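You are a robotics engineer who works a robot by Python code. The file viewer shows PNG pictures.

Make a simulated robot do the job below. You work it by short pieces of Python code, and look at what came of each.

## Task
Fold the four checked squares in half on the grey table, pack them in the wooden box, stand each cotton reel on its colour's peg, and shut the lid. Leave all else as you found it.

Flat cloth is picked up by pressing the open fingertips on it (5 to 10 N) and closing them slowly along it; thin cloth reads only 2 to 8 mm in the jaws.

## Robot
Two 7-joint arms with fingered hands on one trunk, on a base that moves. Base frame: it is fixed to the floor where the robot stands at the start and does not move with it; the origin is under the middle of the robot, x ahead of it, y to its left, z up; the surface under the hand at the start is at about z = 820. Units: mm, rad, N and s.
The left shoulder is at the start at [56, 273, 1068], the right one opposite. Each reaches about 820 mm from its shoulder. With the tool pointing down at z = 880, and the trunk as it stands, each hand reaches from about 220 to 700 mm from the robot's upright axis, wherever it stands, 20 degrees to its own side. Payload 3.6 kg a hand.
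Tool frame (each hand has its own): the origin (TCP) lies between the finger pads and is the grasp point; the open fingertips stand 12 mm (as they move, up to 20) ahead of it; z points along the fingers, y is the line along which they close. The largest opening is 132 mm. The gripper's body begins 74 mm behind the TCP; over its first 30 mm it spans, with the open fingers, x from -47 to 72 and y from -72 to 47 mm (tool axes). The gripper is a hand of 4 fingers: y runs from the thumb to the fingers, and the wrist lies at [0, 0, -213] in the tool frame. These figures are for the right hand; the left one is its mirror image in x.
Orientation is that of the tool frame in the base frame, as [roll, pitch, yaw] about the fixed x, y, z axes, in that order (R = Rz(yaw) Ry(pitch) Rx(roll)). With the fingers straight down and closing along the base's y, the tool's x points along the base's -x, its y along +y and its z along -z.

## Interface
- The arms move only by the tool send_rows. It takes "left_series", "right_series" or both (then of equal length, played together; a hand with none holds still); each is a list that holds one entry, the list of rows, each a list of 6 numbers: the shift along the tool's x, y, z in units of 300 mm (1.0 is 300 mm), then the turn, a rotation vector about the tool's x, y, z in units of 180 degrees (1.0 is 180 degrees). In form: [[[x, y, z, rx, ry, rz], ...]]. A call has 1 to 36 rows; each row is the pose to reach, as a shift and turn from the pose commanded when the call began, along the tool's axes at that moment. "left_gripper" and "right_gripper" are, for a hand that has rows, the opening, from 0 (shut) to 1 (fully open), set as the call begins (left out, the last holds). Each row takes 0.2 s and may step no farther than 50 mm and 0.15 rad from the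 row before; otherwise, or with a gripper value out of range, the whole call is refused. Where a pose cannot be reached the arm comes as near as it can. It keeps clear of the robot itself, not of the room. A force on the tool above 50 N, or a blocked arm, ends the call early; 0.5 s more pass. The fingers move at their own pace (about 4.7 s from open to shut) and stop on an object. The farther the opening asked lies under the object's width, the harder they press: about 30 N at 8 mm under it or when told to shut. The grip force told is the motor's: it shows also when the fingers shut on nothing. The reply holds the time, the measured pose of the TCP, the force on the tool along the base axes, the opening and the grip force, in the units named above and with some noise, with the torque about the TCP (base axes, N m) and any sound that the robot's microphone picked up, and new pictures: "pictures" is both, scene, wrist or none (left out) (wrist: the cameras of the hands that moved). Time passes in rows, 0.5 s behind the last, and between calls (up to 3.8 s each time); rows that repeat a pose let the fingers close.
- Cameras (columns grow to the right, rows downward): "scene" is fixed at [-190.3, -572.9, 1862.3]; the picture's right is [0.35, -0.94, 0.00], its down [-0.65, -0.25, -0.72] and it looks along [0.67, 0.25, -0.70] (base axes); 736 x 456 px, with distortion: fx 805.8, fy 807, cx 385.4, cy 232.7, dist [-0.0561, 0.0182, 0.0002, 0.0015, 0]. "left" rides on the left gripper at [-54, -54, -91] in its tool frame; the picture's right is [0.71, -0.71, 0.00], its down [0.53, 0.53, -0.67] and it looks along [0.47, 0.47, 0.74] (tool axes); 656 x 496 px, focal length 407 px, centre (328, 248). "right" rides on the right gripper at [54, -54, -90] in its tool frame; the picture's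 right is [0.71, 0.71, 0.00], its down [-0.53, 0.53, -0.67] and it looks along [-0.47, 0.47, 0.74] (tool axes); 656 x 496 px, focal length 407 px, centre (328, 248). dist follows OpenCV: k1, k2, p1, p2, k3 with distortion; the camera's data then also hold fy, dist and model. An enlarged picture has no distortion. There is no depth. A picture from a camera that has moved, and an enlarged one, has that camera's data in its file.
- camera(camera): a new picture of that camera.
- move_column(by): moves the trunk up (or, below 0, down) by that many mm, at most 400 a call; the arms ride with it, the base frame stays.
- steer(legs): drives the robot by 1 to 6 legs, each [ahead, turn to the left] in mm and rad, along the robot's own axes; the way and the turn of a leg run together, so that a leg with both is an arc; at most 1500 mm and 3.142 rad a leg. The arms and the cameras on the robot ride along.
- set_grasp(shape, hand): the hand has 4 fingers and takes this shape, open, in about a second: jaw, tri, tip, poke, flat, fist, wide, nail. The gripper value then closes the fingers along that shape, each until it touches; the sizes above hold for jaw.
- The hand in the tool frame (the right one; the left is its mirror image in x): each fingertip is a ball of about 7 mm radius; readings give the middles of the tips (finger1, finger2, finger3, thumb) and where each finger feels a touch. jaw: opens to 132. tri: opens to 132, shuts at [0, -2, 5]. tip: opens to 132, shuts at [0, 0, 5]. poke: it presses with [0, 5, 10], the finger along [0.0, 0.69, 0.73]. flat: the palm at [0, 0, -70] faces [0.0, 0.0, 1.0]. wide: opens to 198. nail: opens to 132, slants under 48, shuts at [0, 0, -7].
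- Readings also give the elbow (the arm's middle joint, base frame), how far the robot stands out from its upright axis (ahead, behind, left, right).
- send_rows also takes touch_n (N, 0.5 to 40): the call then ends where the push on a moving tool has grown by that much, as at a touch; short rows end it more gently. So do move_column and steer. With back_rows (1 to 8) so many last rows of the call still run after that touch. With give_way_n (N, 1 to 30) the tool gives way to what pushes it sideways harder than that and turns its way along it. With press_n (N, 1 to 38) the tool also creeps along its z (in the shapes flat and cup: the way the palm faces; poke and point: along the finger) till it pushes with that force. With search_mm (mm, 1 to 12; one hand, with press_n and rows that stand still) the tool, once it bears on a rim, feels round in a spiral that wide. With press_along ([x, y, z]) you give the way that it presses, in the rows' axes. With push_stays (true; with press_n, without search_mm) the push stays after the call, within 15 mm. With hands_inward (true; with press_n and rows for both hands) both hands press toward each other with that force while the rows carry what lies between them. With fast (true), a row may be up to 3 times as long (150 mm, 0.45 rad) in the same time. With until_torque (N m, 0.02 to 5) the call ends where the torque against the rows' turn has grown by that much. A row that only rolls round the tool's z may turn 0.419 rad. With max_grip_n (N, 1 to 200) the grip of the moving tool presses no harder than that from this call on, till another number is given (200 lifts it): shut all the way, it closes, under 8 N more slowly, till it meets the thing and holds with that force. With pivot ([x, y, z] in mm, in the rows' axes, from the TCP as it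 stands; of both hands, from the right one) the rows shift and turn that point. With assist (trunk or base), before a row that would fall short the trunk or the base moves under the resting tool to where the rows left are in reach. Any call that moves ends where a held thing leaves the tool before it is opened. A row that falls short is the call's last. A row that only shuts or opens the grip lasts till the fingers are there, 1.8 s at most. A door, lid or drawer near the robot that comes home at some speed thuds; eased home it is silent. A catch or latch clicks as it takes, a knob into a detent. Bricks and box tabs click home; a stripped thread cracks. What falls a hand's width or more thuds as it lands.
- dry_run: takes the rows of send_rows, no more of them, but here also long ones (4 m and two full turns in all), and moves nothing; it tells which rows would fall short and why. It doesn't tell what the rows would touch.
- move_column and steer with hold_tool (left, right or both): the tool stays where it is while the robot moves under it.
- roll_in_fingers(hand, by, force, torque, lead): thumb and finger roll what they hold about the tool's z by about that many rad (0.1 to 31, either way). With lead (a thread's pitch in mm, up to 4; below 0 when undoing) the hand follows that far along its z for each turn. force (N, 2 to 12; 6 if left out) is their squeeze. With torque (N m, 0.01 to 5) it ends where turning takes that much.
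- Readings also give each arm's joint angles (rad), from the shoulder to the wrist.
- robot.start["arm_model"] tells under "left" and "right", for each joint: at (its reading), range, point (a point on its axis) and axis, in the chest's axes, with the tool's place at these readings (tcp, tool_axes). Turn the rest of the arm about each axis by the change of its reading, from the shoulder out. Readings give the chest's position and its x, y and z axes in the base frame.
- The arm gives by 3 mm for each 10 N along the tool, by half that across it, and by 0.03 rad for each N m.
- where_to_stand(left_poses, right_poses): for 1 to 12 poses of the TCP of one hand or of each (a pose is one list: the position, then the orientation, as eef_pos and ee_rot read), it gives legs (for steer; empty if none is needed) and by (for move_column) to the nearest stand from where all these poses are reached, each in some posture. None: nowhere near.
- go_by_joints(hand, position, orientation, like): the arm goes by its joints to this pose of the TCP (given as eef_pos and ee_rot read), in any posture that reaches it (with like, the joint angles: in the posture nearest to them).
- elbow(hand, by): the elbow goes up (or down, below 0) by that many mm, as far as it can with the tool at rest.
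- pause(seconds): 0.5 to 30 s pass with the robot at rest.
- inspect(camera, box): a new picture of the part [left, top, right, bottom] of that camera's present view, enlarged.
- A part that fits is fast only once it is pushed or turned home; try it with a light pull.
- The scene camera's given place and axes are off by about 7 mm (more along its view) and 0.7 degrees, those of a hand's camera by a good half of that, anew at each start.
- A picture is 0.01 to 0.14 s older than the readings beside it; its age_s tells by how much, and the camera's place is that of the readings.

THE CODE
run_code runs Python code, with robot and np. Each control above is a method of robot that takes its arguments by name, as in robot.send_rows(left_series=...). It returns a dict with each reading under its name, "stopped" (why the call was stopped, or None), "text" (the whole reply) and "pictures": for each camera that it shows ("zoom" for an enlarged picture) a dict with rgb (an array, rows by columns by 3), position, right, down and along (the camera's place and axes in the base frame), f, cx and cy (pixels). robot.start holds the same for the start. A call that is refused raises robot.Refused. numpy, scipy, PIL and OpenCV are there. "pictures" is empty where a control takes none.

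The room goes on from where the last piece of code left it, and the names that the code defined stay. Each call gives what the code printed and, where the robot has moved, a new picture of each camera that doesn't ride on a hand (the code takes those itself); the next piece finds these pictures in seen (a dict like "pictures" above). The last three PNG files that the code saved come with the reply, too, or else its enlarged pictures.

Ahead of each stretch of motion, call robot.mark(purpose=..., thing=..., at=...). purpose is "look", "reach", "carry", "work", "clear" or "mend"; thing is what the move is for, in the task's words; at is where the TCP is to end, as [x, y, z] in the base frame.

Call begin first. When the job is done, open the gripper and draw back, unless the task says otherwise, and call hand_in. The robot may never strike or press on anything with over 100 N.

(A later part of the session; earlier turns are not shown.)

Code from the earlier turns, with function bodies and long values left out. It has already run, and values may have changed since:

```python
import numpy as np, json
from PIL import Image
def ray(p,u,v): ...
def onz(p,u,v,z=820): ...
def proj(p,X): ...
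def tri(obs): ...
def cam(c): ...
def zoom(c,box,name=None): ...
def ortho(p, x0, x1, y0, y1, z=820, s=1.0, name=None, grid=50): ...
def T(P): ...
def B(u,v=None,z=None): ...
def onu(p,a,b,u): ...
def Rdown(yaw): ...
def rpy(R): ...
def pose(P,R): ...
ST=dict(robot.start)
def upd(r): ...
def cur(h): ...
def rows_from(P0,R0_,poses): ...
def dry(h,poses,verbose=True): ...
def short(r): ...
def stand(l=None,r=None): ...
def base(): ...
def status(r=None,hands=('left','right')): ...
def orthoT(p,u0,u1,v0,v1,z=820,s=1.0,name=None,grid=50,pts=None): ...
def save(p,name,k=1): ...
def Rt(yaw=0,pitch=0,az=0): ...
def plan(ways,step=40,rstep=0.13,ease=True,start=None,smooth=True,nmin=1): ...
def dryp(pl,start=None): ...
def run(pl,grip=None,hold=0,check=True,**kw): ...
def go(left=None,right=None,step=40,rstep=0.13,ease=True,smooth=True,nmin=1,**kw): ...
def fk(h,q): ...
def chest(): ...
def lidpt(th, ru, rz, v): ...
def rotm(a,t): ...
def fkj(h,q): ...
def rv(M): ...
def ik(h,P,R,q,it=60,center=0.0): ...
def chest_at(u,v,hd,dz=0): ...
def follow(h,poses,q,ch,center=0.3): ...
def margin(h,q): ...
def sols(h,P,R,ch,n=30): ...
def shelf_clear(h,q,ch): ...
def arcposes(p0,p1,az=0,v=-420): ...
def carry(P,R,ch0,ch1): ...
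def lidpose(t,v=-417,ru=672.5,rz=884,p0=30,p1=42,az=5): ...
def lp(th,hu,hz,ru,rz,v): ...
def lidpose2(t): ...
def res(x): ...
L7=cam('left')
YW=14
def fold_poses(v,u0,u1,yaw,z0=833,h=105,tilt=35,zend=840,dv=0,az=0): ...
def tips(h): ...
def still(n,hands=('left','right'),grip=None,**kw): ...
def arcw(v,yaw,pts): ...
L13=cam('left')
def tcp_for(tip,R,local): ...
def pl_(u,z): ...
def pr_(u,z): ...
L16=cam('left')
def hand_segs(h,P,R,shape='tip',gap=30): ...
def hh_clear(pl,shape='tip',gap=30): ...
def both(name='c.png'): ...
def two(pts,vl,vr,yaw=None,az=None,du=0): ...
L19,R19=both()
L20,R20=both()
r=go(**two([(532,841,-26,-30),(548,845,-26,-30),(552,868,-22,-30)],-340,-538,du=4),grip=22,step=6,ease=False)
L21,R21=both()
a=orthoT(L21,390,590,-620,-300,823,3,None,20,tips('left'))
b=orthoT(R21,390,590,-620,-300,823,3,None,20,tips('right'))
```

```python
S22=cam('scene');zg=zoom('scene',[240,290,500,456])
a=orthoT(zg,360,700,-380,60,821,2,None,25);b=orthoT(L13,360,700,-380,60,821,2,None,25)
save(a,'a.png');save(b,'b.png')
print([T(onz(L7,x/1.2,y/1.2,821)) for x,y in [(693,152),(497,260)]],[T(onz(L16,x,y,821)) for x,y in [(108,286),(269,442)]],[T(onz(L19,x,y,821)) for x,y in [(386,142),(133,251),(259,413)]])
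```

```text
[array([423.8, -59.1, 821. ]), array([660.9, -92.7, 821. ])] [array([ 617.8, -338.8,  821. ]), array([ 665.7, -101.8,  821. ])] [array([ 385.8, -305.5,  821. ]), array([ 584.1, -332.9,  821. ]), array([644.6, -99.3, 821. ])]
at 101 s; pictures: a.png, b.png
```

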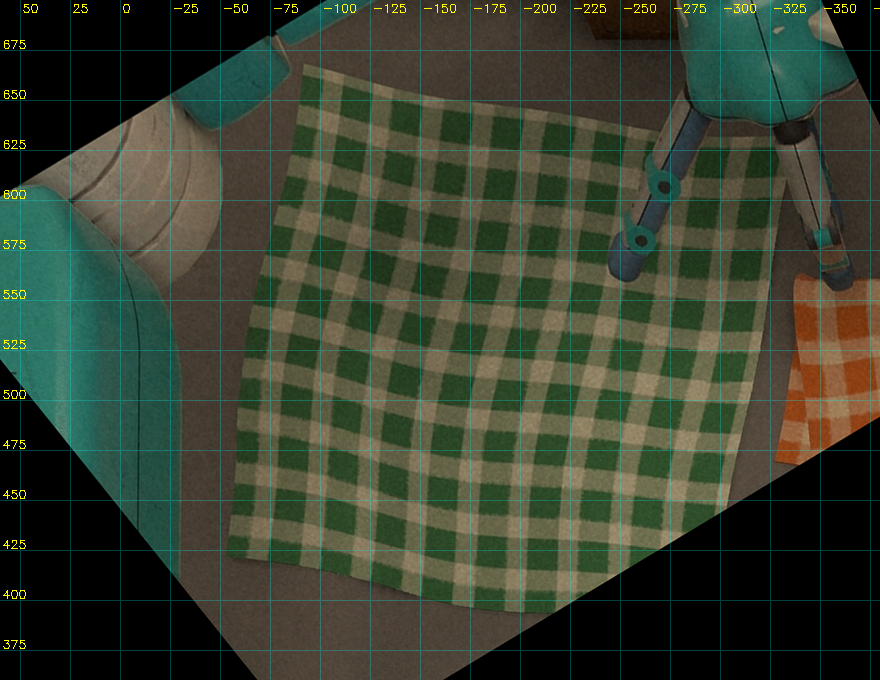

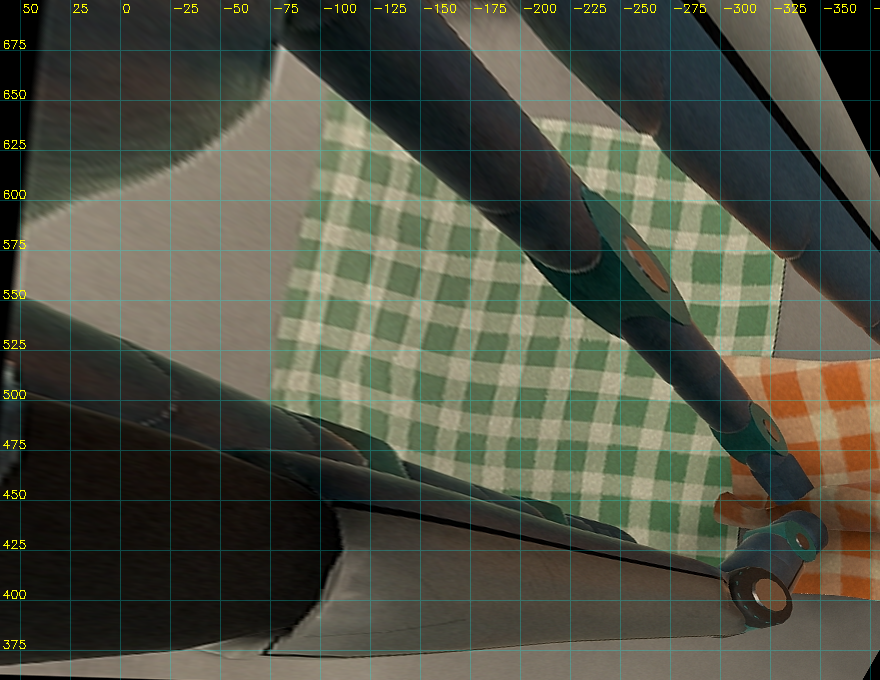

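```python
wl=[(B(548,-300,890),Rt(12,-14,12)),(B(540,-130,885),Rt(7,-2,7)),(B(539,-97,860),Rt(6)),(B(539,-97,839),Rt(6))]
wr=[(B(543,-498,890),Rt(192,-14,12)),(B(514,-328,885),Rt(187,-2,7)),(B(510,-294,860),Rt(186)),(B(510,-294,839),Rt(186))]
pl=plan({'left':wl,'right':wr},step=35);print(hh_clear(pl),dryp(pl))
robot.mark(purpose='reach',thing='green checked square',at=B(539,-97,832).tolist())
r=run(pl,grip=34);status(r)
L22,R22=both('b.png')
a=orthoT(L22,460,640,-170,10,821,3,None,20,tips('left'));b=orthoT(R22,400,580,-380,-200,821,3,None,20,tips('right'))
save(np.hstack([a,b]),'a.png')
```

```text
24.7 every row is in reach
left P [539.6 -97.8 839. ] z [-0.0, -0.0, -1.0] y [0.99, 0.1, -0.0] F [0.2 0.4 0.1] gap 33.1 grip 0.0 elbow [ 368.4  136.7 1052.8] q [1.38, 1.26, -1.13, 2.01, -1.48, 1.56, -2.0]
right P [ 509.5 -294.4  838.2] z [0.01, -0.0, -1.0] y [-0.99, -0.1, -0.01] F [ 0.1 -0.3  0. ] gap 31.5 grip 0.0 elbow [ 460.4 -568.9 1129.1] q [2.04, 0.25, -1.62, 1.43, -1.18, 1.26, 1.4]
base (array([ 110.6, -382.4]), 0.4) t 103.7
at 104 s; pictures: scene, b.png, a.png
```

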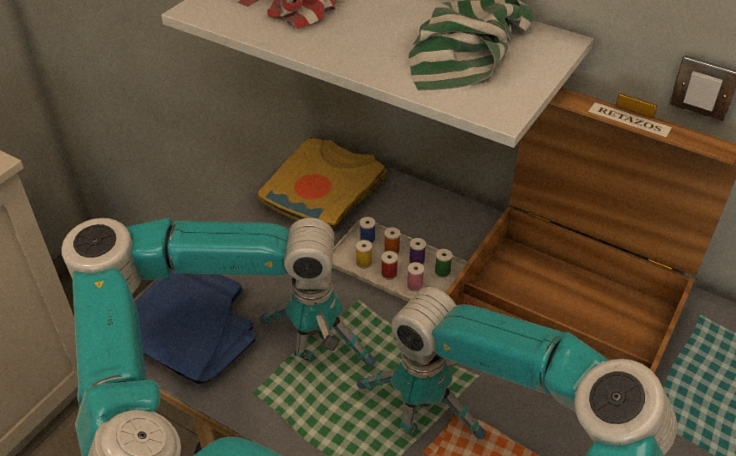

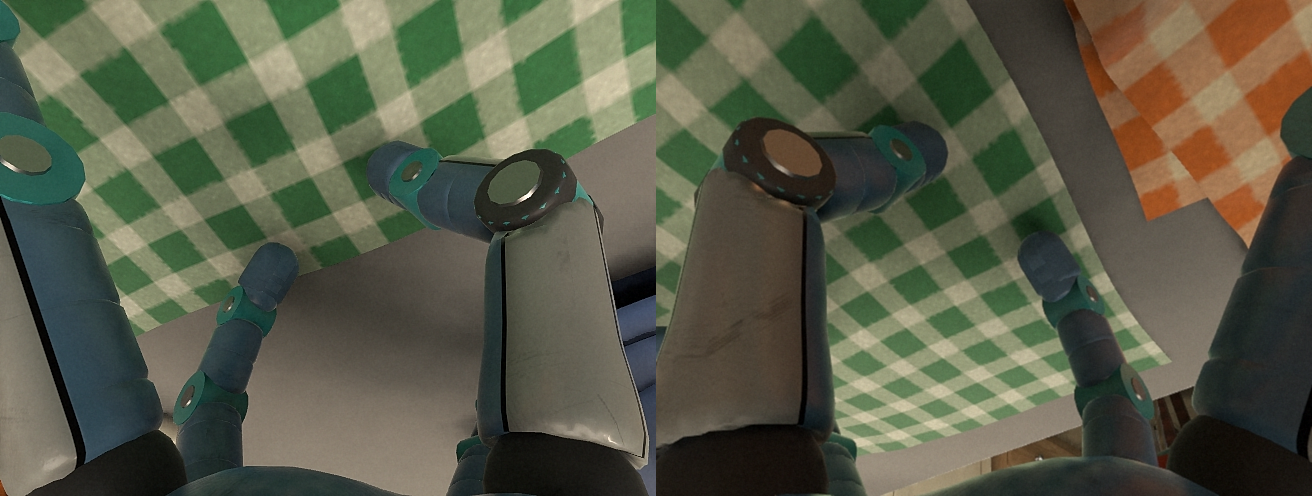

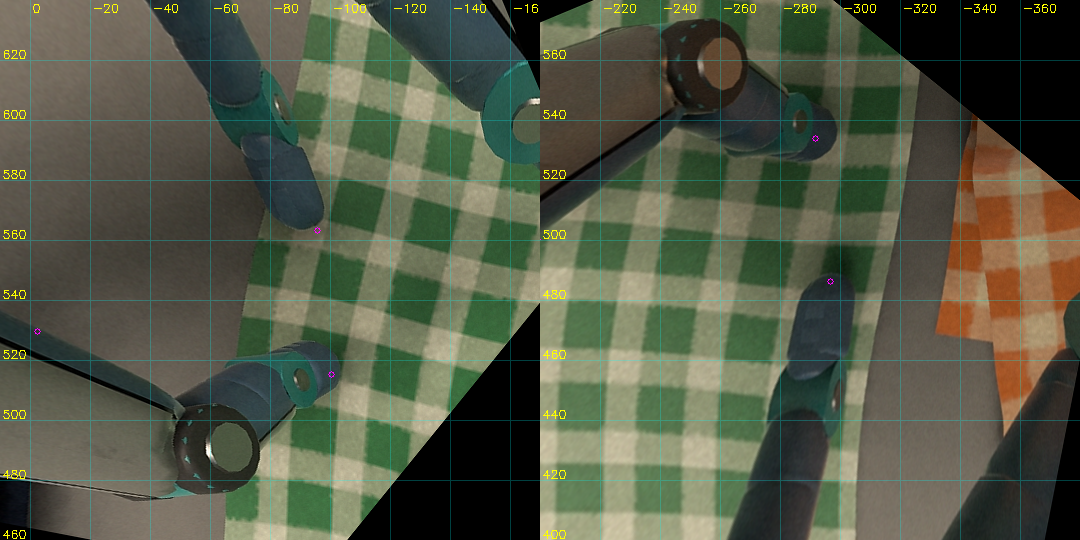

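```python
r=still(5,press_n=6);status(r)
assert min(ST['left_force'][2],ST['right_force'][2])>3
r=still(3,grip=0,press_n=6,max_grip_n=15);status(r)
print(tips('left'),tips('right'))
L23,R23=both('b.png')
robot.mark(purpose='work',thing='green checked square',at=B(525,-95,842).tolist())
wl=[(B(539,-97,870),Rt(6)),(B(530,-96,945),Rt(10)),(B(490,-95,982),Rt(13,-3,13)),(B(405,-94,978),Rt(YW,-6,YW))]
wr=[(B(510,-294,870),Rt(186)),(B(515,-295,945),Rt(190)),(B(487,-294,982),Rt(193,-3,13)),(B(406,-293,978),Rt(180+YW,-6,YW))]
pl=plan({'left':wl,'right':wr},step=22);print(hh_clear(pl),dryp(pl))
r=run(pl);status(r)
L24,R24=both()
zoom('scene',[230,290,500,456],'a.png');
```

```text
left P [540.1 -97.7 831.2] z [0.0, -0.0, -1.0] y [0.99, 0.1, 0.0] F [-0.   0.6  6.8] gap 34.2 grip 0.0 elbow [ 368.4  136.6 1049.2] q [1.36, 1.26, -1.13, 2.01, -1.5, 1.55, -2.0]
right P [ 509.4 -294.   831.7] z [0.0, 0.0, -1.0] y [-0.99, -0.11, -0.0] F [-1.3 -0.9  5.8] gap 35.3 grip 0.0 elbow [ 461.3 -569.2 1125.1] q [2.02, 0.25, -1.63, 1.42, -1.19, 1.25, 1.4]
base (array([ 110.6, -382.4]), 0.4) t 105.2
STOPPED: stopped in row 1 (right hand): the held thing left the tool; the commanded pose is now the measured one
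left P [541.6 -97.7 833.2] z [0.01, -0.0, -1.0] y [0.99, 0.1, 0.01] F [ 0.3 -0.1  2.7] gap 0.0 grip 3.0 elbow [ 368.3  135.8 1049.9] q [1.37, 1.26, -1.13, 2.0, -1.5, 1.55, -2.0]
right P [ 510.1 -294.1  830.2] z [0.01, 0.0, -1.0] y [-0.99, -0.1, -0.01] F [ 1.1 -1.2  6. ] gap 4.6 grip 0.0 elbow [ 461.3 -569.2 1125.1] q [2.02, 0.25, -1.63, 1.43, -1.19, 1.25, 1.4]
base (array([ 110.6, -382.4]), 0.4) t 107.2
  > stopped in row 1 (right hand): the held thing left the tool; the commanded pose is now the measured one
[array([ 551.7, -190.4,  839.4]), array([546.2, -97.6, 825.9]), array([531.7,  -2.3, 842. ]), array([533.3, -98.6, 828.3])] [array([ 519.9, -389.4,  837.9]), array([ 498.8, -295.7,  826.3]), array([ 500. , -199.3,  839.3]), array([ 513. , -293.2,  826. ])]
26.9 every row is in reach
left P [405.4 -94.7 977.5] z [-0.1, -0.02, -0.99] y [0.96, 0.24, -0.11] F [-0.1  0.2  0.1] gap 0.0 grip 15.3 elbow [ 302.5  163.3 1124.1] q [1.61, 1.53, -0.9, 2.28, -0.94, 1.77, -1.67]
right P [ 406.8 -293.3  976. ] z [-0.1, -0.02, -0.99] y [-0.97, -0.24, 0.11] F [ 0.2 -0.6 -0.2] gap 0.0 grip 3.2 elbow [ 429.2 -577.1 1203.1] q [2.24, 0.34, -1.38, 1.55, -0.91, 1.49, 1.41]
base (array([ 110.6, -382.4]), 0.4) t 110.4
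at 111 s; pictures: scene, b.png, c.png, a.png
```

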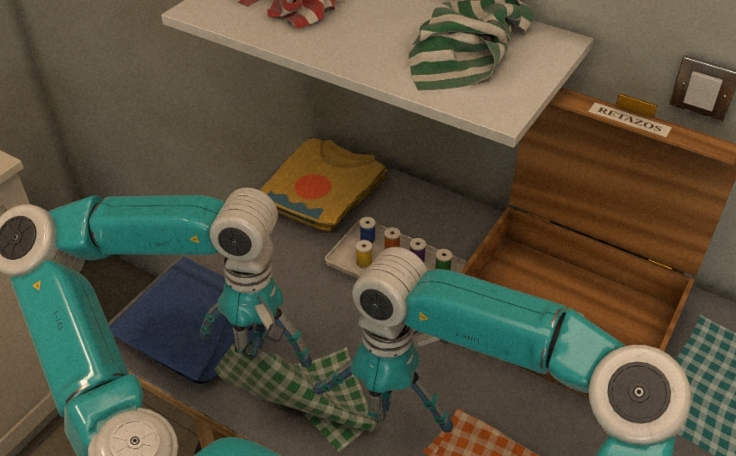

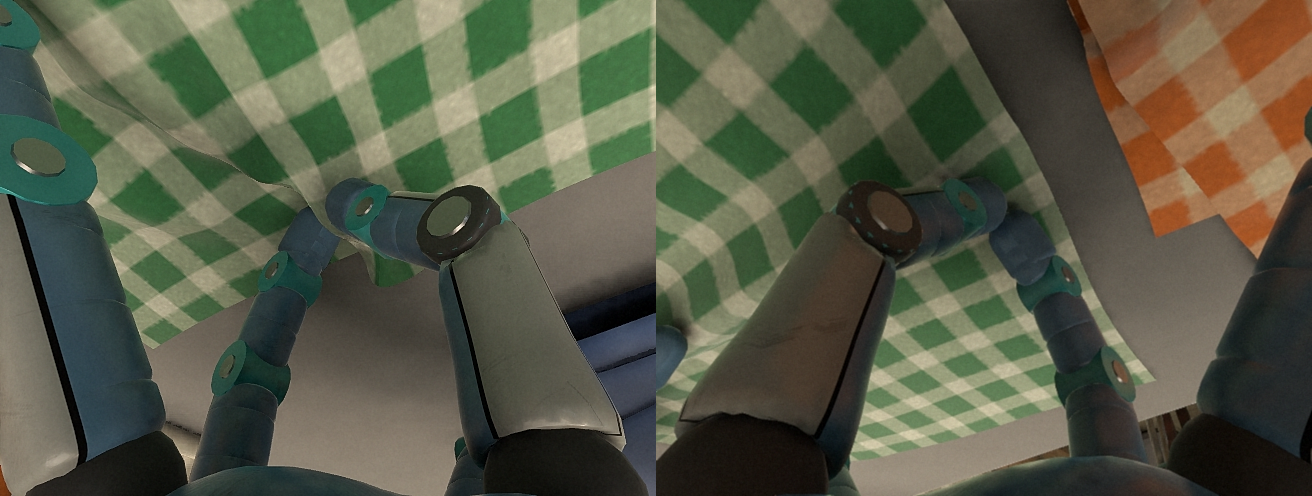

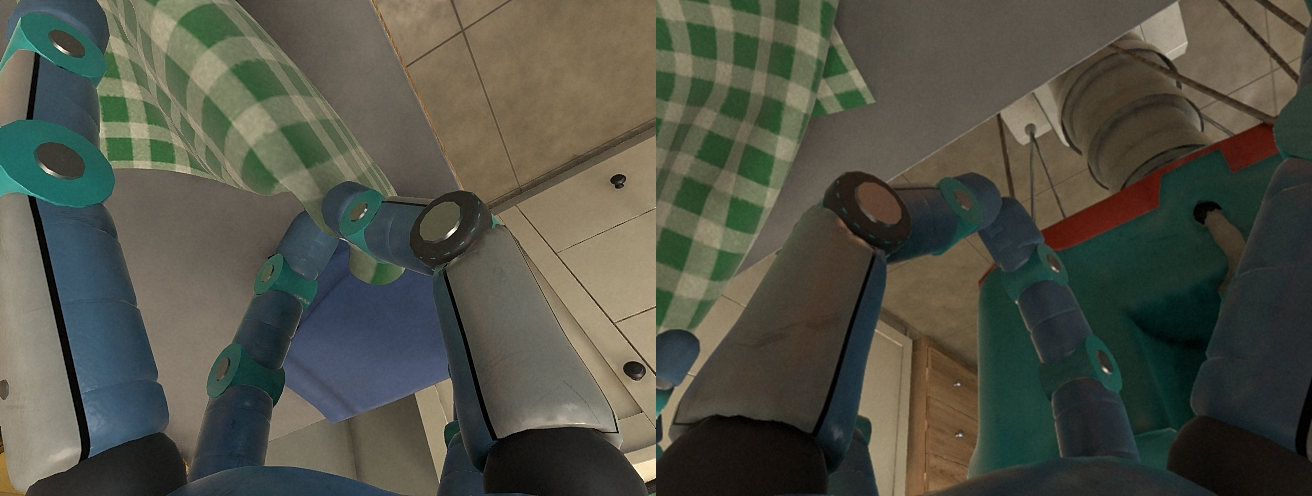

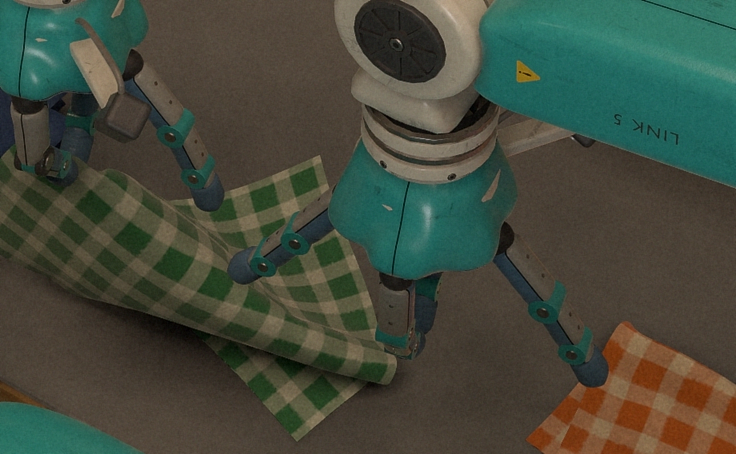

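```python
zs=zoom('scene',[290,335,410,456],'a.png')
a=orthoT(zs,380,640,-360,-100,824,3,None,20);b=orthoT(R24,380,640,-360,-100,824,3,None,20)
save(np.hstack([a,b]),'b.png')
zoom('left',[60,0,440,290],'c.png');
```

```text
at 111 s; pictures: a.png, b.png, c.png
```

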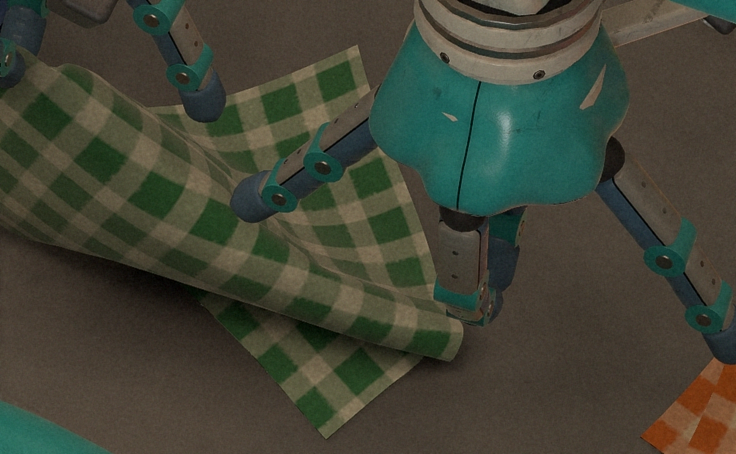

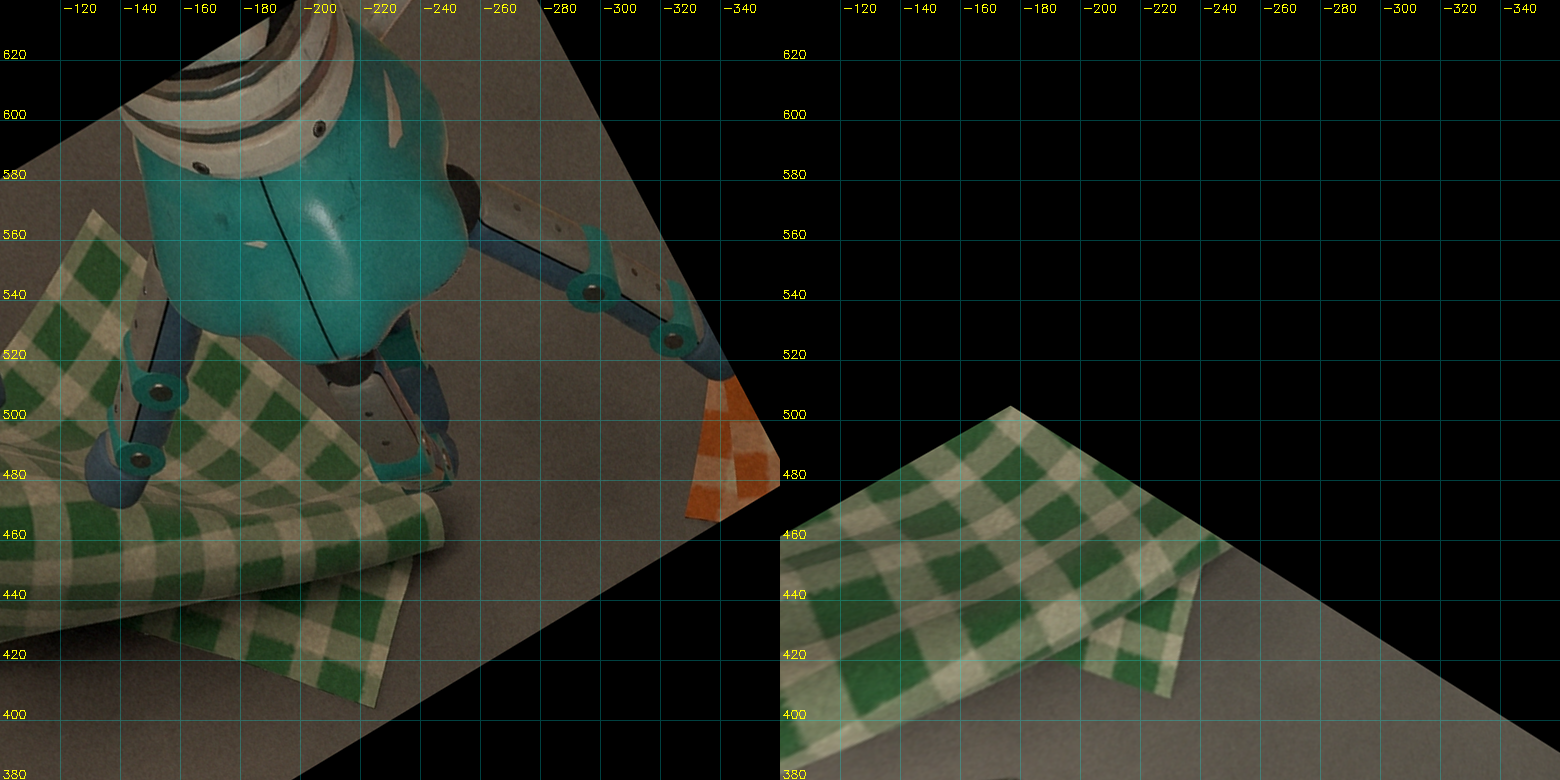

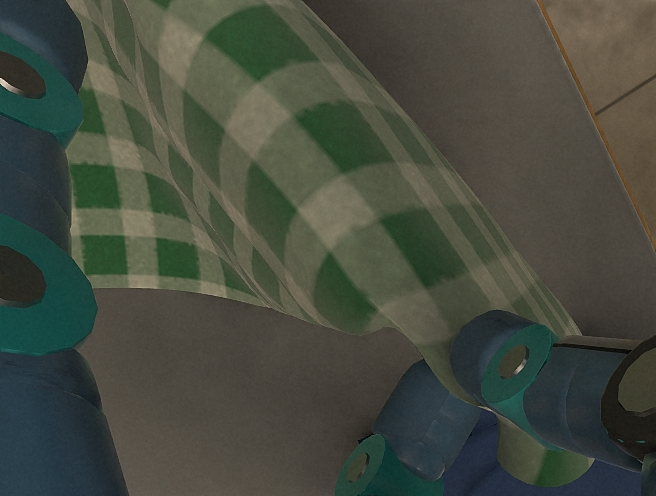

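```python
print(T(onz(R24,217,102,821)),T(onz(zs,327,438,821)),T(onz(zs,358,46,821)))
Rg=Rt(180+47,28,47)
def tipat(u,v,z,R,local=(0,7,5)): return (B(u,v,z)-R@np.array(local,float),R)
PL,RL_=cur('left')
wr=[(B(410,-285,900),Rt(180+35,18,47)),tipat(416,-222,850,Rg),tipat(417,-216,833,Rg)]
wl=[(PL,RL_)]*3
pl=plan({'left':wl,'right':wr},step=25);print(hh_clear(pl,gap=0),dryp({'right':pl['right']}))
wr2=wr+[tipat(405,-260,828,Rg),tipat(398,-305,828,Rg)];wl2=wl+[(B(412,-80,955),RL_),(B(420,-65,925),RL_)]
pl2=plan({'left':wl2,'right':wr2},step=25);print(hh_clear(pl2,gap=0),dryp(pl2))
```

```text
[ 407.  -227.1  821. ] [ 406.1 -223.7  821. ] [ 571.9 -130.3  821. ]
31.2 every row is in reach
30.7 every row is in reach
at 111 s; pictures: scene
```

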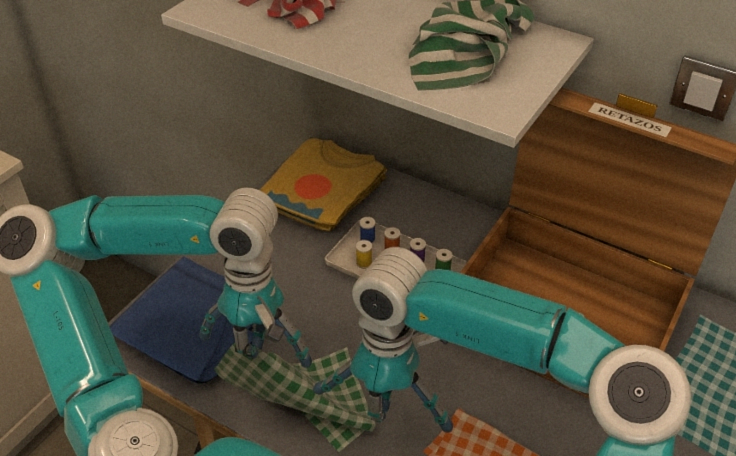

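```python
loc=ST['right_fingertips'][1];print(loc)
robot.mark(purpose='mend',thing='green checked square',at=tipat(398,-305,828,Rg,loc)[0].tolist())
r=go(right=[(B(410,-285,900),Rt(180+35,18,47)),tipat(416,-222,850,Rg,loc),tipat(418,-216,831,Rg,loc)],step=25);status(r,['right'])
def down(h): return (cur(h)[1].T@np.array([0,0,-1.])).tolist()
r=still(4,hands=['right'],press_n=3,press_along=down('right'));status(r,['right']);print(tips('right'))
R25=cam('right');save(R25,'a.png');zoom('scene',[270,335,430,456],'b.png');
```

```text
[0.1, 5.7, 6.7]
right P [ 417.8 -214.1  839.4] z [0.32, 0.34, -0.89] y [-0.6, -0.65, -0.46] F [-0.3 -0.5  0.2] gap 0.0 grip 14.5 elbow [ 448.7 -539.  1133.1] q [2.08, 0.16, -1.53, 1.85, -1.84, 1.07, 1.45]
base (array([ 110.6, -382.4]), 0.5) t 113.7
right P [ 417.5 -214.1  835.8] z [0.32, 0.34, -0.89] y [-0.6, -0.65, -0.46] F [-1.7 -0.9  3.8] gap 0.0 grip 15.0 elbow [ 449.5 -537.8 1130. ] q [2.07, 0.16, -1.53, 1.85, -1.86, 1.06, 1.46]
base (array([ 110.6, -382.4]), 0.5) t 115.0
[array([ 474.7, -264.4,  831.9]), array([ 415.5, -215.4,  825.5]), array([ 362.9, -162.3,  832.2]), array([ 417.9, -213.5,  832.2])]
at 115 s; pictures: scene, a.png, b.png
```

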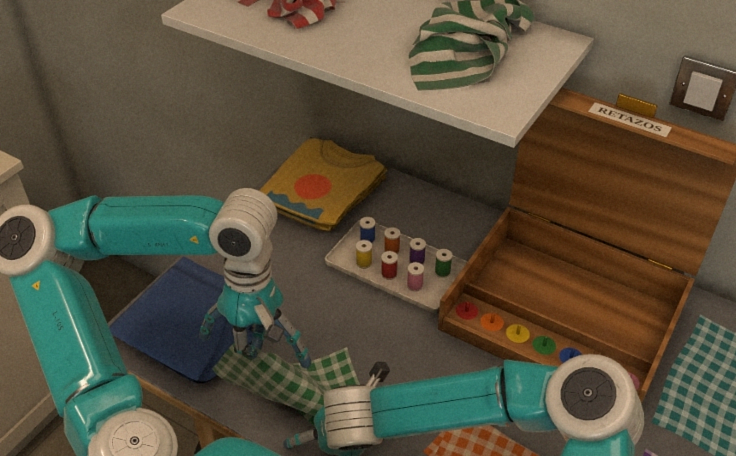

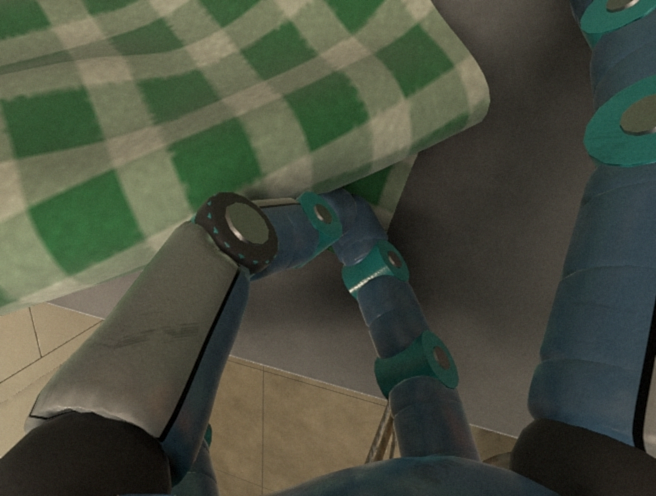

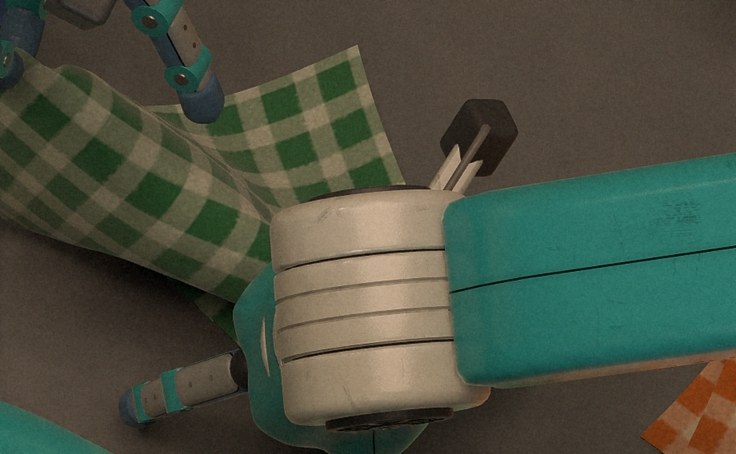

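```python
PR,RR_=cur('right');PL,RL_=cur('left')
r=go(left=[(B(410,-84,958),RL_),(B(418,-70,930),RL_)],right=[(PR+B(-6,-45,-1),Rg),(PR+B(-18,-92,-1),Rg)],step=12);status(r)
L26,R26=both();zs=zoom('scene',[270,335,430,456],'b.png')
orthoT(R26,360,600,-360,-100,822,3,'a.png',20,tips('right'));
```

```text
left P [418.7 -70.3 930. ] z [-0.1, -0.03, -0.99] y [0.96, 0.24, -0.11] F [-0.4 -1.8 -0.8] gap 0.0 grip 14.8 elbow [ 284.   176.1 1107.1] q [1.46, 1.59, -0.94, 2.31, -1.07, 1.68, -1.79]
right P [ 399.7 -305.   836. ] z [0.32, 0.35, -0.88] y [-0.59, -0.65, -0.48] F [0.3 3.  5.2] gap 0.0 grip 14.7 elbow [ 464.3 -607.3 1144. ] q [2.04, 0.38, -1.57, 2.23, -1.99, 1.1, 1.64]
base (array([ 110.6, -382.4]), 0.5) t 117.4
at 118 s; pictures: scene, c.png, b.png, a.png
```

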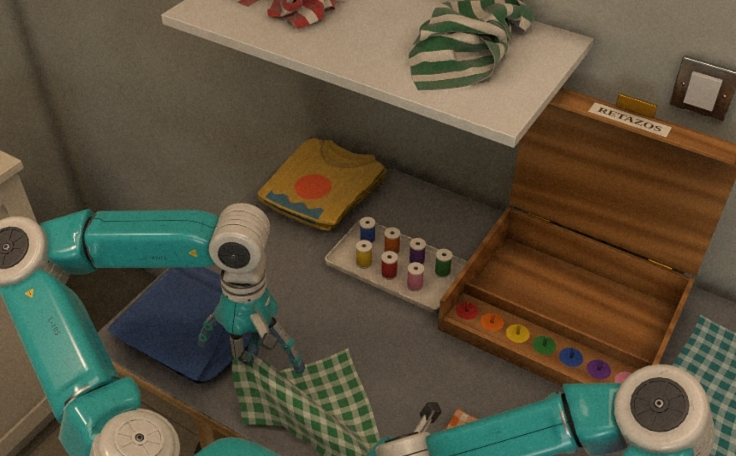

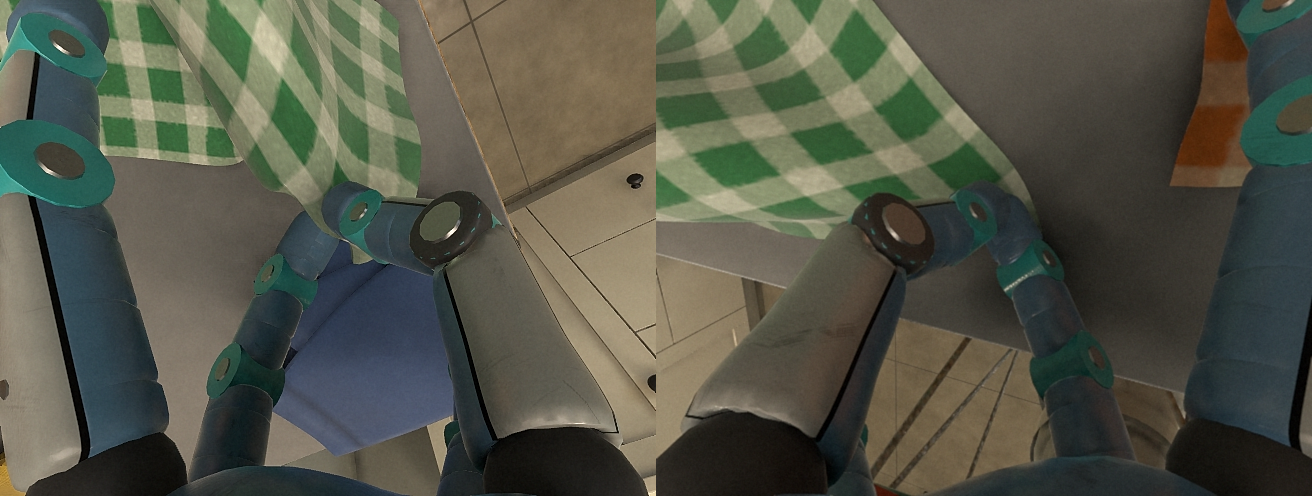

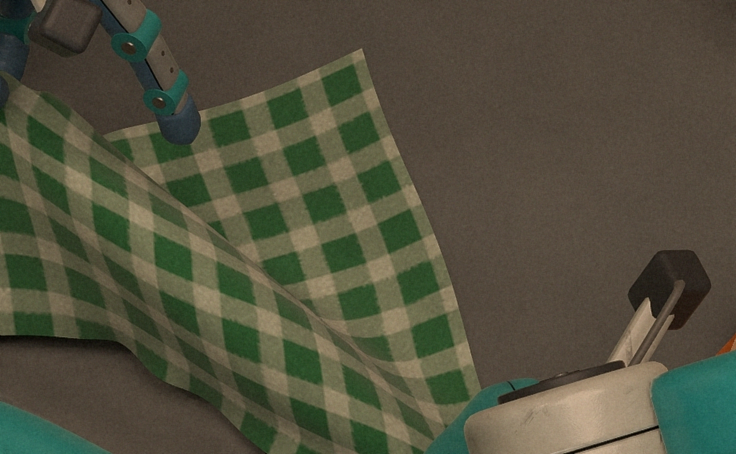

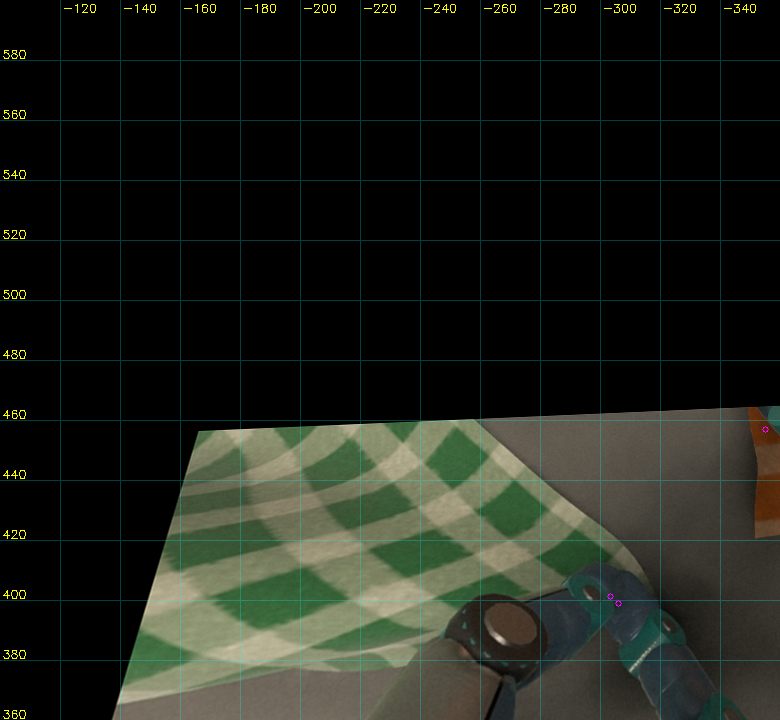

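```python
im=orthoT(zs,380,600,-320,-80,821,4,'a.png',20)
F_=T(onz(zs,362,49,821));E_=T(onz(zs,481,388,821));e_=(E_-F_)/np.linalg.norm(E_-F_);n_=np.array([e_[1],-e_[0],0])
print(F_,E_,e_.round(2).tolist(),n_.round(2).tolist())
M_=F_+125*e_+20*n_;print(M_,np.degrees(np.arctan2(-e_[1],-e_[0])))
ya=48
PR,RR_=cur('right');PL,RL_=cur('left')
wr=[(PR+B(0,0,22),Rg),(B(440,-270,885),Rt(180+ya,12,ya)),(B(M_[0],M_[1]-3,865),Rt(180+ya)),(B(M_[0],M_[1],839),Rt(180+ya))]
wl=[(PL,RL_),(B(428,-45,915),Rt(YW,-4,YW)),(B(435,-30,900),Rt(YW)),(B(435,-30,897),Rt(YW))]
pl=plan({'left':wl,'right':wr},step=20);print(len(pl['left']),hh_clear(pl,gap=50),dryp(pl))
```

```text
[ 571.4 -132.7  821. ] [ 455.6 -263.6  821. ] [-0.66, -0.75, 0.0] [-0.75, 0.66, 0.0]
[ 473.6 -213.1  821. ] 48.51389324895227
11 35.5 right hand would fall short: row 8, 9, 10, 11 (row 8: the arm would meet the robot's body; short by 8.0 mm and 0.017 rad; the last pose is in reach with the trunk moved by -200.0 mm; with assist the robot looks for a place from which the rows are in reach)
at 120 s; pictures: scene, a.png
```

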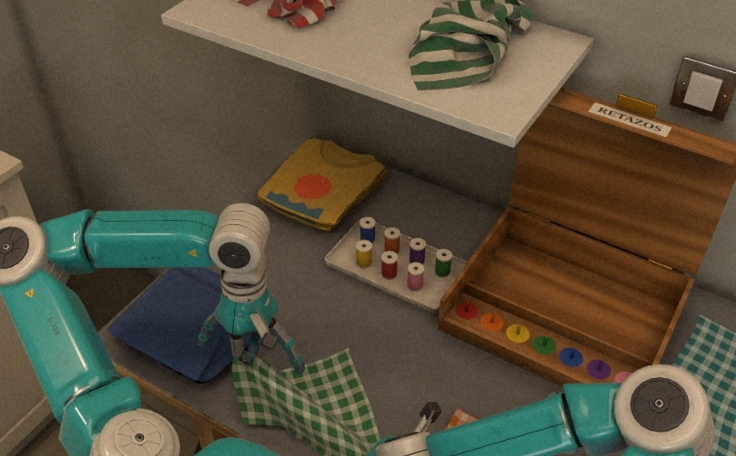

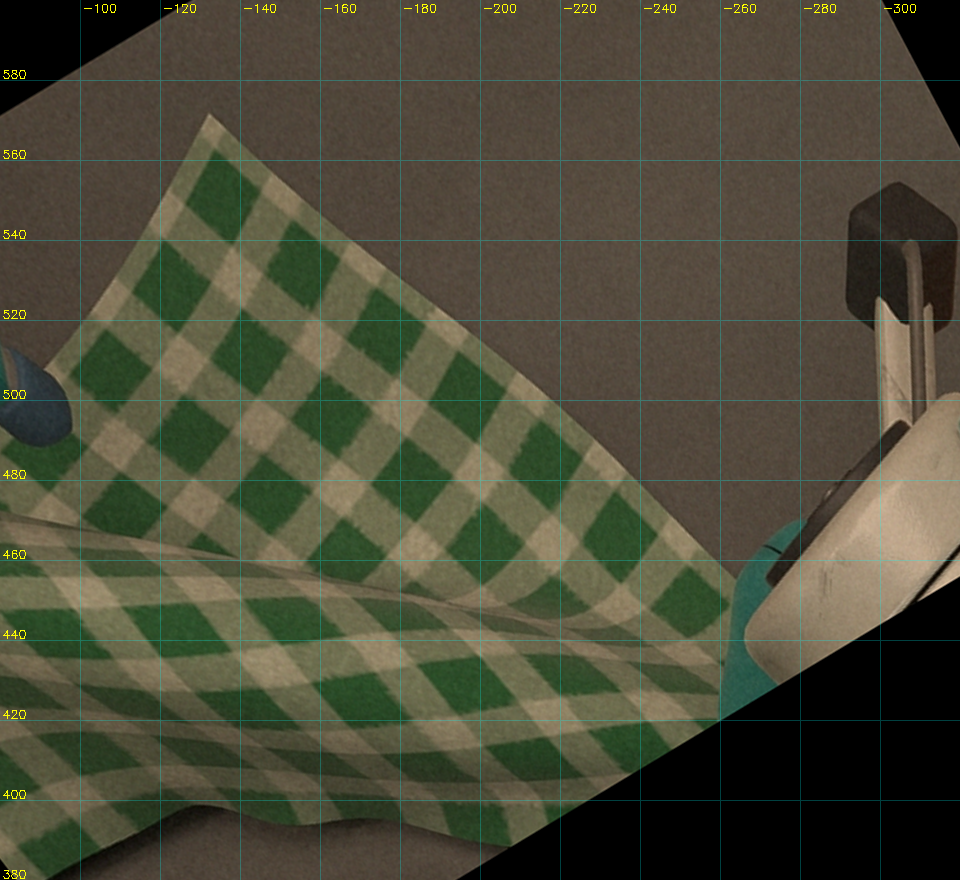

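```python
def mk(ya,tilt,taz,lp_):
    Rp=Rt(180+ya,tilt,taz)
    wr=[(PR+B(0,0,22),Rg),(B(440,-270,885),Rt(180+ya,14,ya+20)),(B(M_[0],M_[1]-3,865),Rp),(B(M_[0],M_[1],839),Rp)]
    wl=[(PL,RL_),((PL+B(*lp_))/2,Rt(YW,-4,YW)),(B(*lp_),Rt(YW)),(B(*lp_),Rt(YW))]
    return plan({'left':wl,'right':wr},step=20)
for a in [(48,0,0,(435,-30,897)),(48,0,0,(430,0,897)),(48,5,138,(435,-30,897)),(48,8,138,(435,-30,897)),(40,0,0,(435,-30,897))]:
    pl=mk(*a);print(a,hh_clear(pl,gap=50),dryp(pl)[:150]);print('    right only:',dryp({'right':pl['right']})[:150])
```

```text
(48, 0, 0, (435, -30, 897)) 35.4 right hand would fall short: row 9, 10, 11 (row 9: the arm would meet the robot's body; short by 18.0 mm and 0.087 rad; the last pose is in reach with
    right only: right hand would fall short: row 9, 10, 11 (row 9: the arm would meet the robot's body; short by 18.0 mm and 0.087 rad; the last pose is in reach with
(48, 0, 0, (430, 0, 897)) 58.2 right hand would fall short: row 9, 10, 11 (row 9: the arm would meet the robot's body; short by 18.0 mm and 0.087 rad; the last pose is in reach with
    right only: right hand would fall short: row 9, 10, 11 (row 9: the arm would meet the robot's body; short by 18.0 mm and 0.087 rad; the last pose is in reach with
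(48, 5, 138, (435, -30, 897)) 35.7 right hand would fall short: row 9, 10, 11 (row 9: the arm would meet the robot's body; short by 12.0 mm and 0.052 rad; the last pose is in reach with
    right only: right hand would fall short: row 9, 10, 11 (row 9: the arm would meet the robot's body; short by 12.0 mm and 0.052 rad; the last pose is in reach with
(48, 8, 138, (435, -30, 897)) 35.5 right hand would fall short: row 10 (row 10: the arm would meet the robot's body; short by 8.0 mm and 0.0 rad; the last pose is in reach with the trun
    right only: right hand would fall short: row 10 (row 10: the arm would meet the robot's body; short by 8.0 mm and 0.0 rad; the last pose is in reach with the trun
(40, 0, 0, (435, -30, 897)) 27.0 right hand would fall short: row 8, 9, 10, 11 (row 8: the arm would meet the robot's body; short by 4.0 mm and 0.017 rad; the last pose is in reach wi
    right only: right hand would fall short: row 8, 9, 10, 11 (row 8: the arm would meet the robot's body; short by 4.0 mm and 0.017 rad; the last pose is in reach wi
at 122 s; pictures: scene
```

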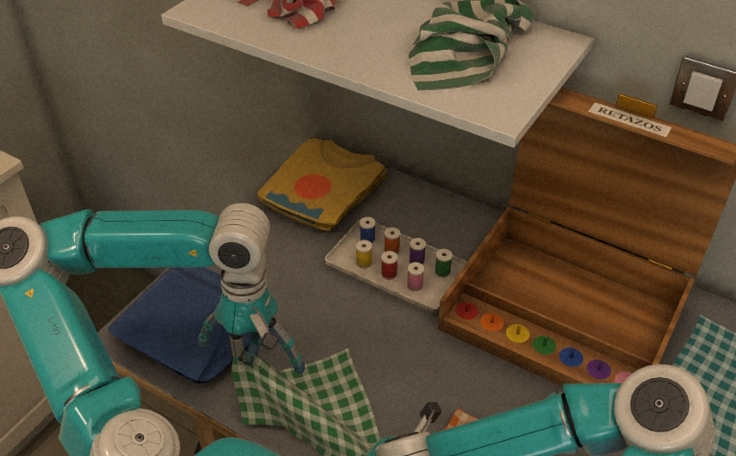

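```python
M0=M_.copy()
for m,ya in [((470,-230),50),((466,-245),53),((462,-260),56)]:
    M_=np.array([*m,821.]);pl=mk(ya,0,0,(430,-60,897));print(m,dryp({'right':pl['right']})[:150],hh_clear(pl,gap=50))
M_=M0
```

```text
(470, -230) right hand would fall short: row 9, 10 (row 9: the arm would meet the robot's body; short by 8.0 mm and 0.0 rad; the last pose is in reach with the tr 26.4
(466, -245) every row is in reach 39.7
(462, -260) every row is in reach 52.6
at 124 s; pictures: scene
```

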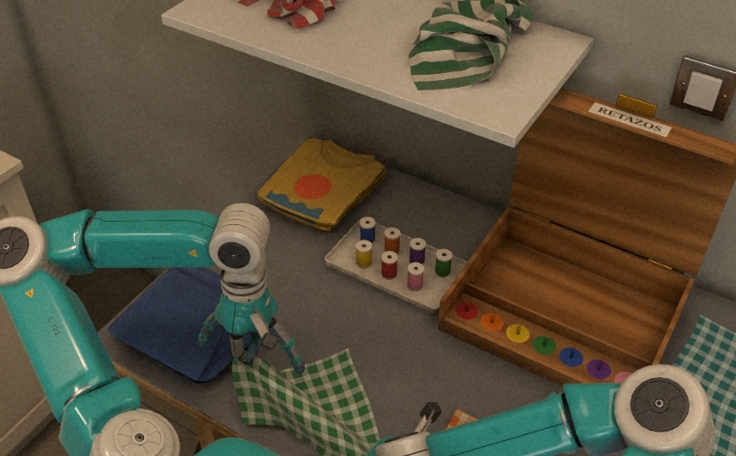

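```python
PR,RR_=cur('right');PL,RL_=cur('left')
pl=plan({'left':[(B(406,-109,928),Rt(48))],'right':[(PR+B(-8,-38,-1),Rg)]},step=10);print(len(pl['left']),hh_clear(pl,gap=0))
r=run(pl);status(r)
L27,R27=both();zs=zoom('scene',[270,335,430,456])
orthoT(zs,380,600,-340,-100,821,4,'a.png',20);
```

```text
6 119.1
left P [ 405.4 -109.1  928. ] z [0.0, -0.0, -1.0] y [0.67, 0.74, -0.0] F [-0.6 -0.5 -0.3] gap 0.0 grip 15.0 elbow [ 307.5  163.2 1117. ] q [1.58, 1.52, -1.0, 2.44, -1.13, 1.61, -0.98]
right P [ 391.8 -342.4  836.2] z [0.32, 0.34, -0.88] y [-0.61, -0.64, -0.47] F [0.5 2.8 6.1] gap 0.0 grip 15.1 elbow [ 466.3 -635.2 1148. ] q [2.02, 0.47, -1.58, 2.36, -2.02, 1.12, 1.69]
base (array([ 110.6, -382.4]), 0.5) t 128.1
at 129 s; pictures: scene, c.png, a.png
```

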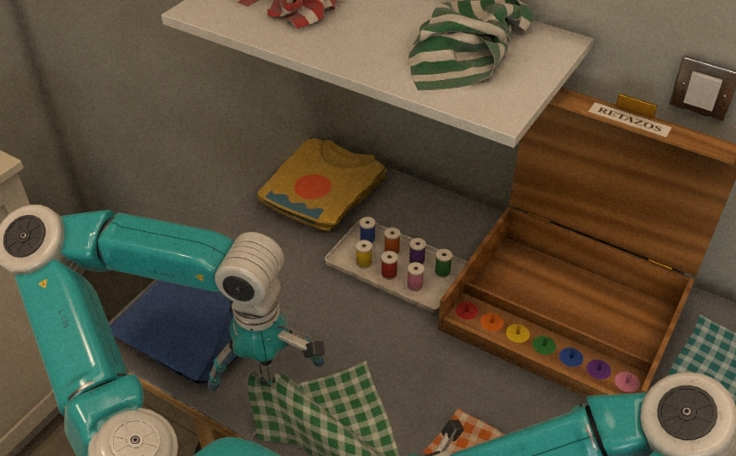

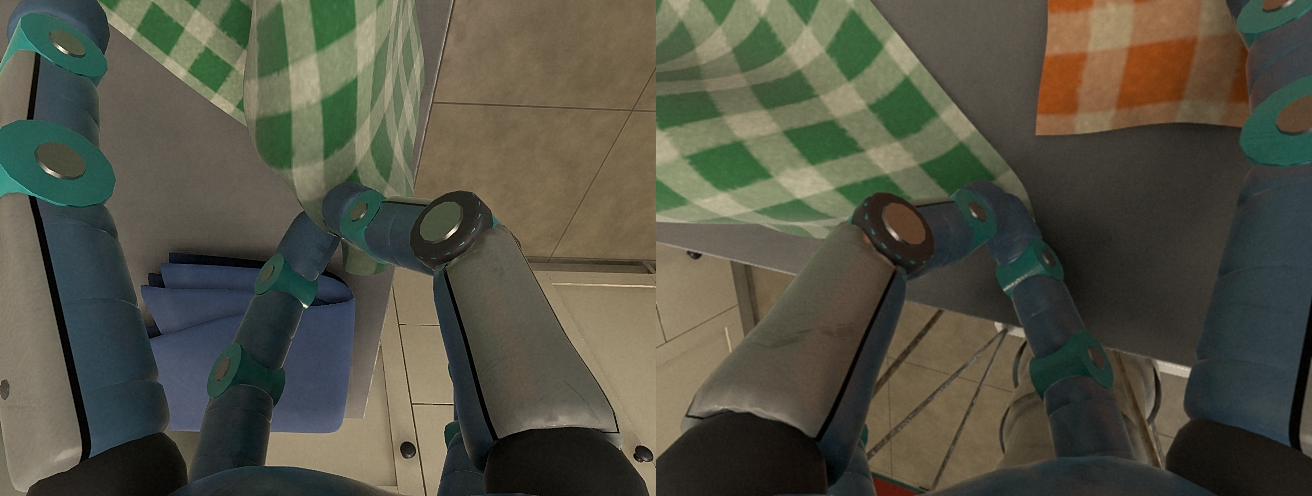

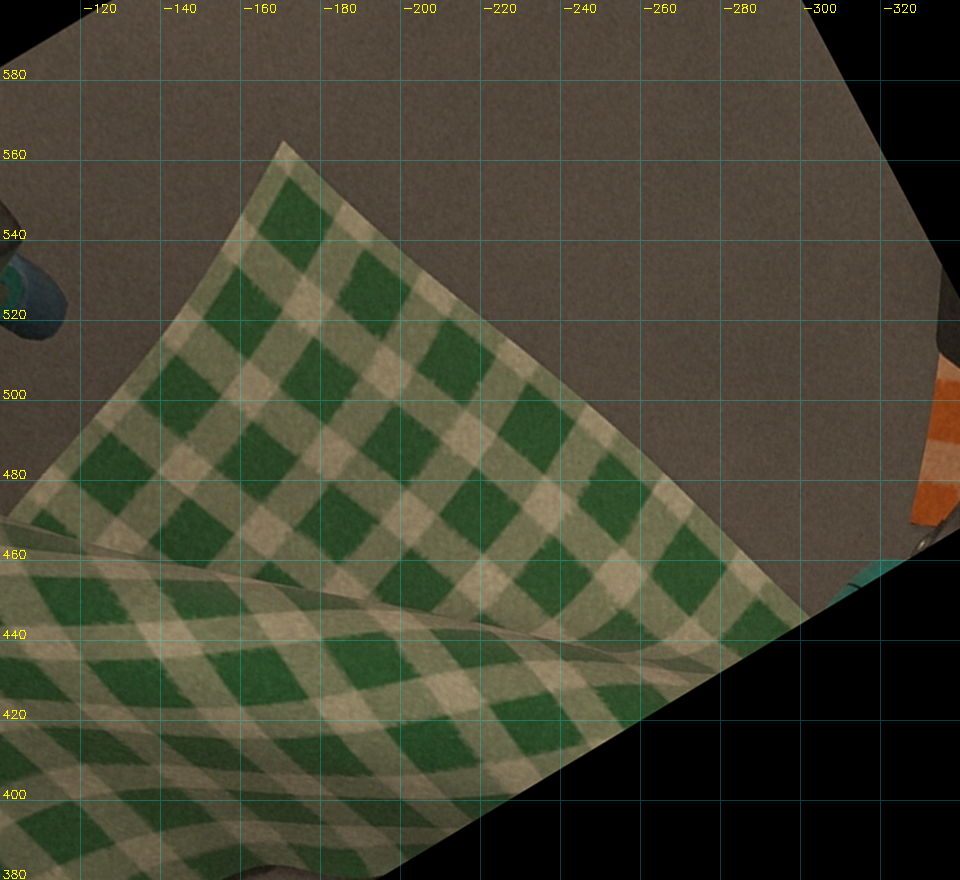

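```python
PR,RR_=cur('right');PL,RL_=cur('left')
Rp=Rt(180+48)
wr=[(PR+B(0,0,18),Rg),(B(435,-300,880),Rt(180+48,13,48)),(B(468,-257,862),Rp),(B(468.5,-254,839),Rp)]
pl=plan({'left':[(PL,RL_)]*4,'right':wr},step=18);print(len(pl['left']),hh_clear(pl,gap=50))
assert hh_clear(pl,gap=50)>8
robot.mark(purpose='mend',thing='green checked square',at=B(468.5,-254,832).tolist())
r=run({'right':pl['right']},grip=50);status(r)
r=still(5,hands=['right'],press_n=6);status(r,['right'])
R28=cam('right');save(R28,'a.png')
orthoT(R28,400,540,-320,-180,821,4,'b.png',20,tips('right'));
```

```text
11 8.8
left P [ 405.7 -109.2  927.9] z [-0.0, -0.0, -1.0] y [0.67, 0.74, -0.0] F [-0.6  0.5 -0.1] gap 0.0 grip 15.1 elbow [ 307.5  162.4 1116.9] q [1.58, 1.51, -1.0, 2.44, -1.12, 1.62, -0.99]
right P [ 468.7 -255.9  834.5] z [-0.0, -0.01, -1.0] y [-0.67, -0.75, 0.01] F [-0.1 -0.5  0. ] gap 49.0 grip 0.2 elbow [ 454.2 -536.7 1109.9] q [2.01, 0.13, -1.52, 1.39, -1.25, 1.33, 0.78]
base (array([ 110.6, -382.4]), 0.5) t 131.3
right P [ 468.3 -255.9  831.4] z [-0.0, -0.0, -1.0] y [-0.67, -0.74, 0.0] F [-0.2  0.1  6.2] gap 50.5 grip 0.0 elbow [ 454.4 -537.8 1109. ] q [2.0, 0.13, -1.52, 1.4, -1.25, 1.32, 0.78]
base (array([ 110.6, -382.4]), 0.5) t 132.4
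at 132 s; pictures: scene, a.png, b.png
```

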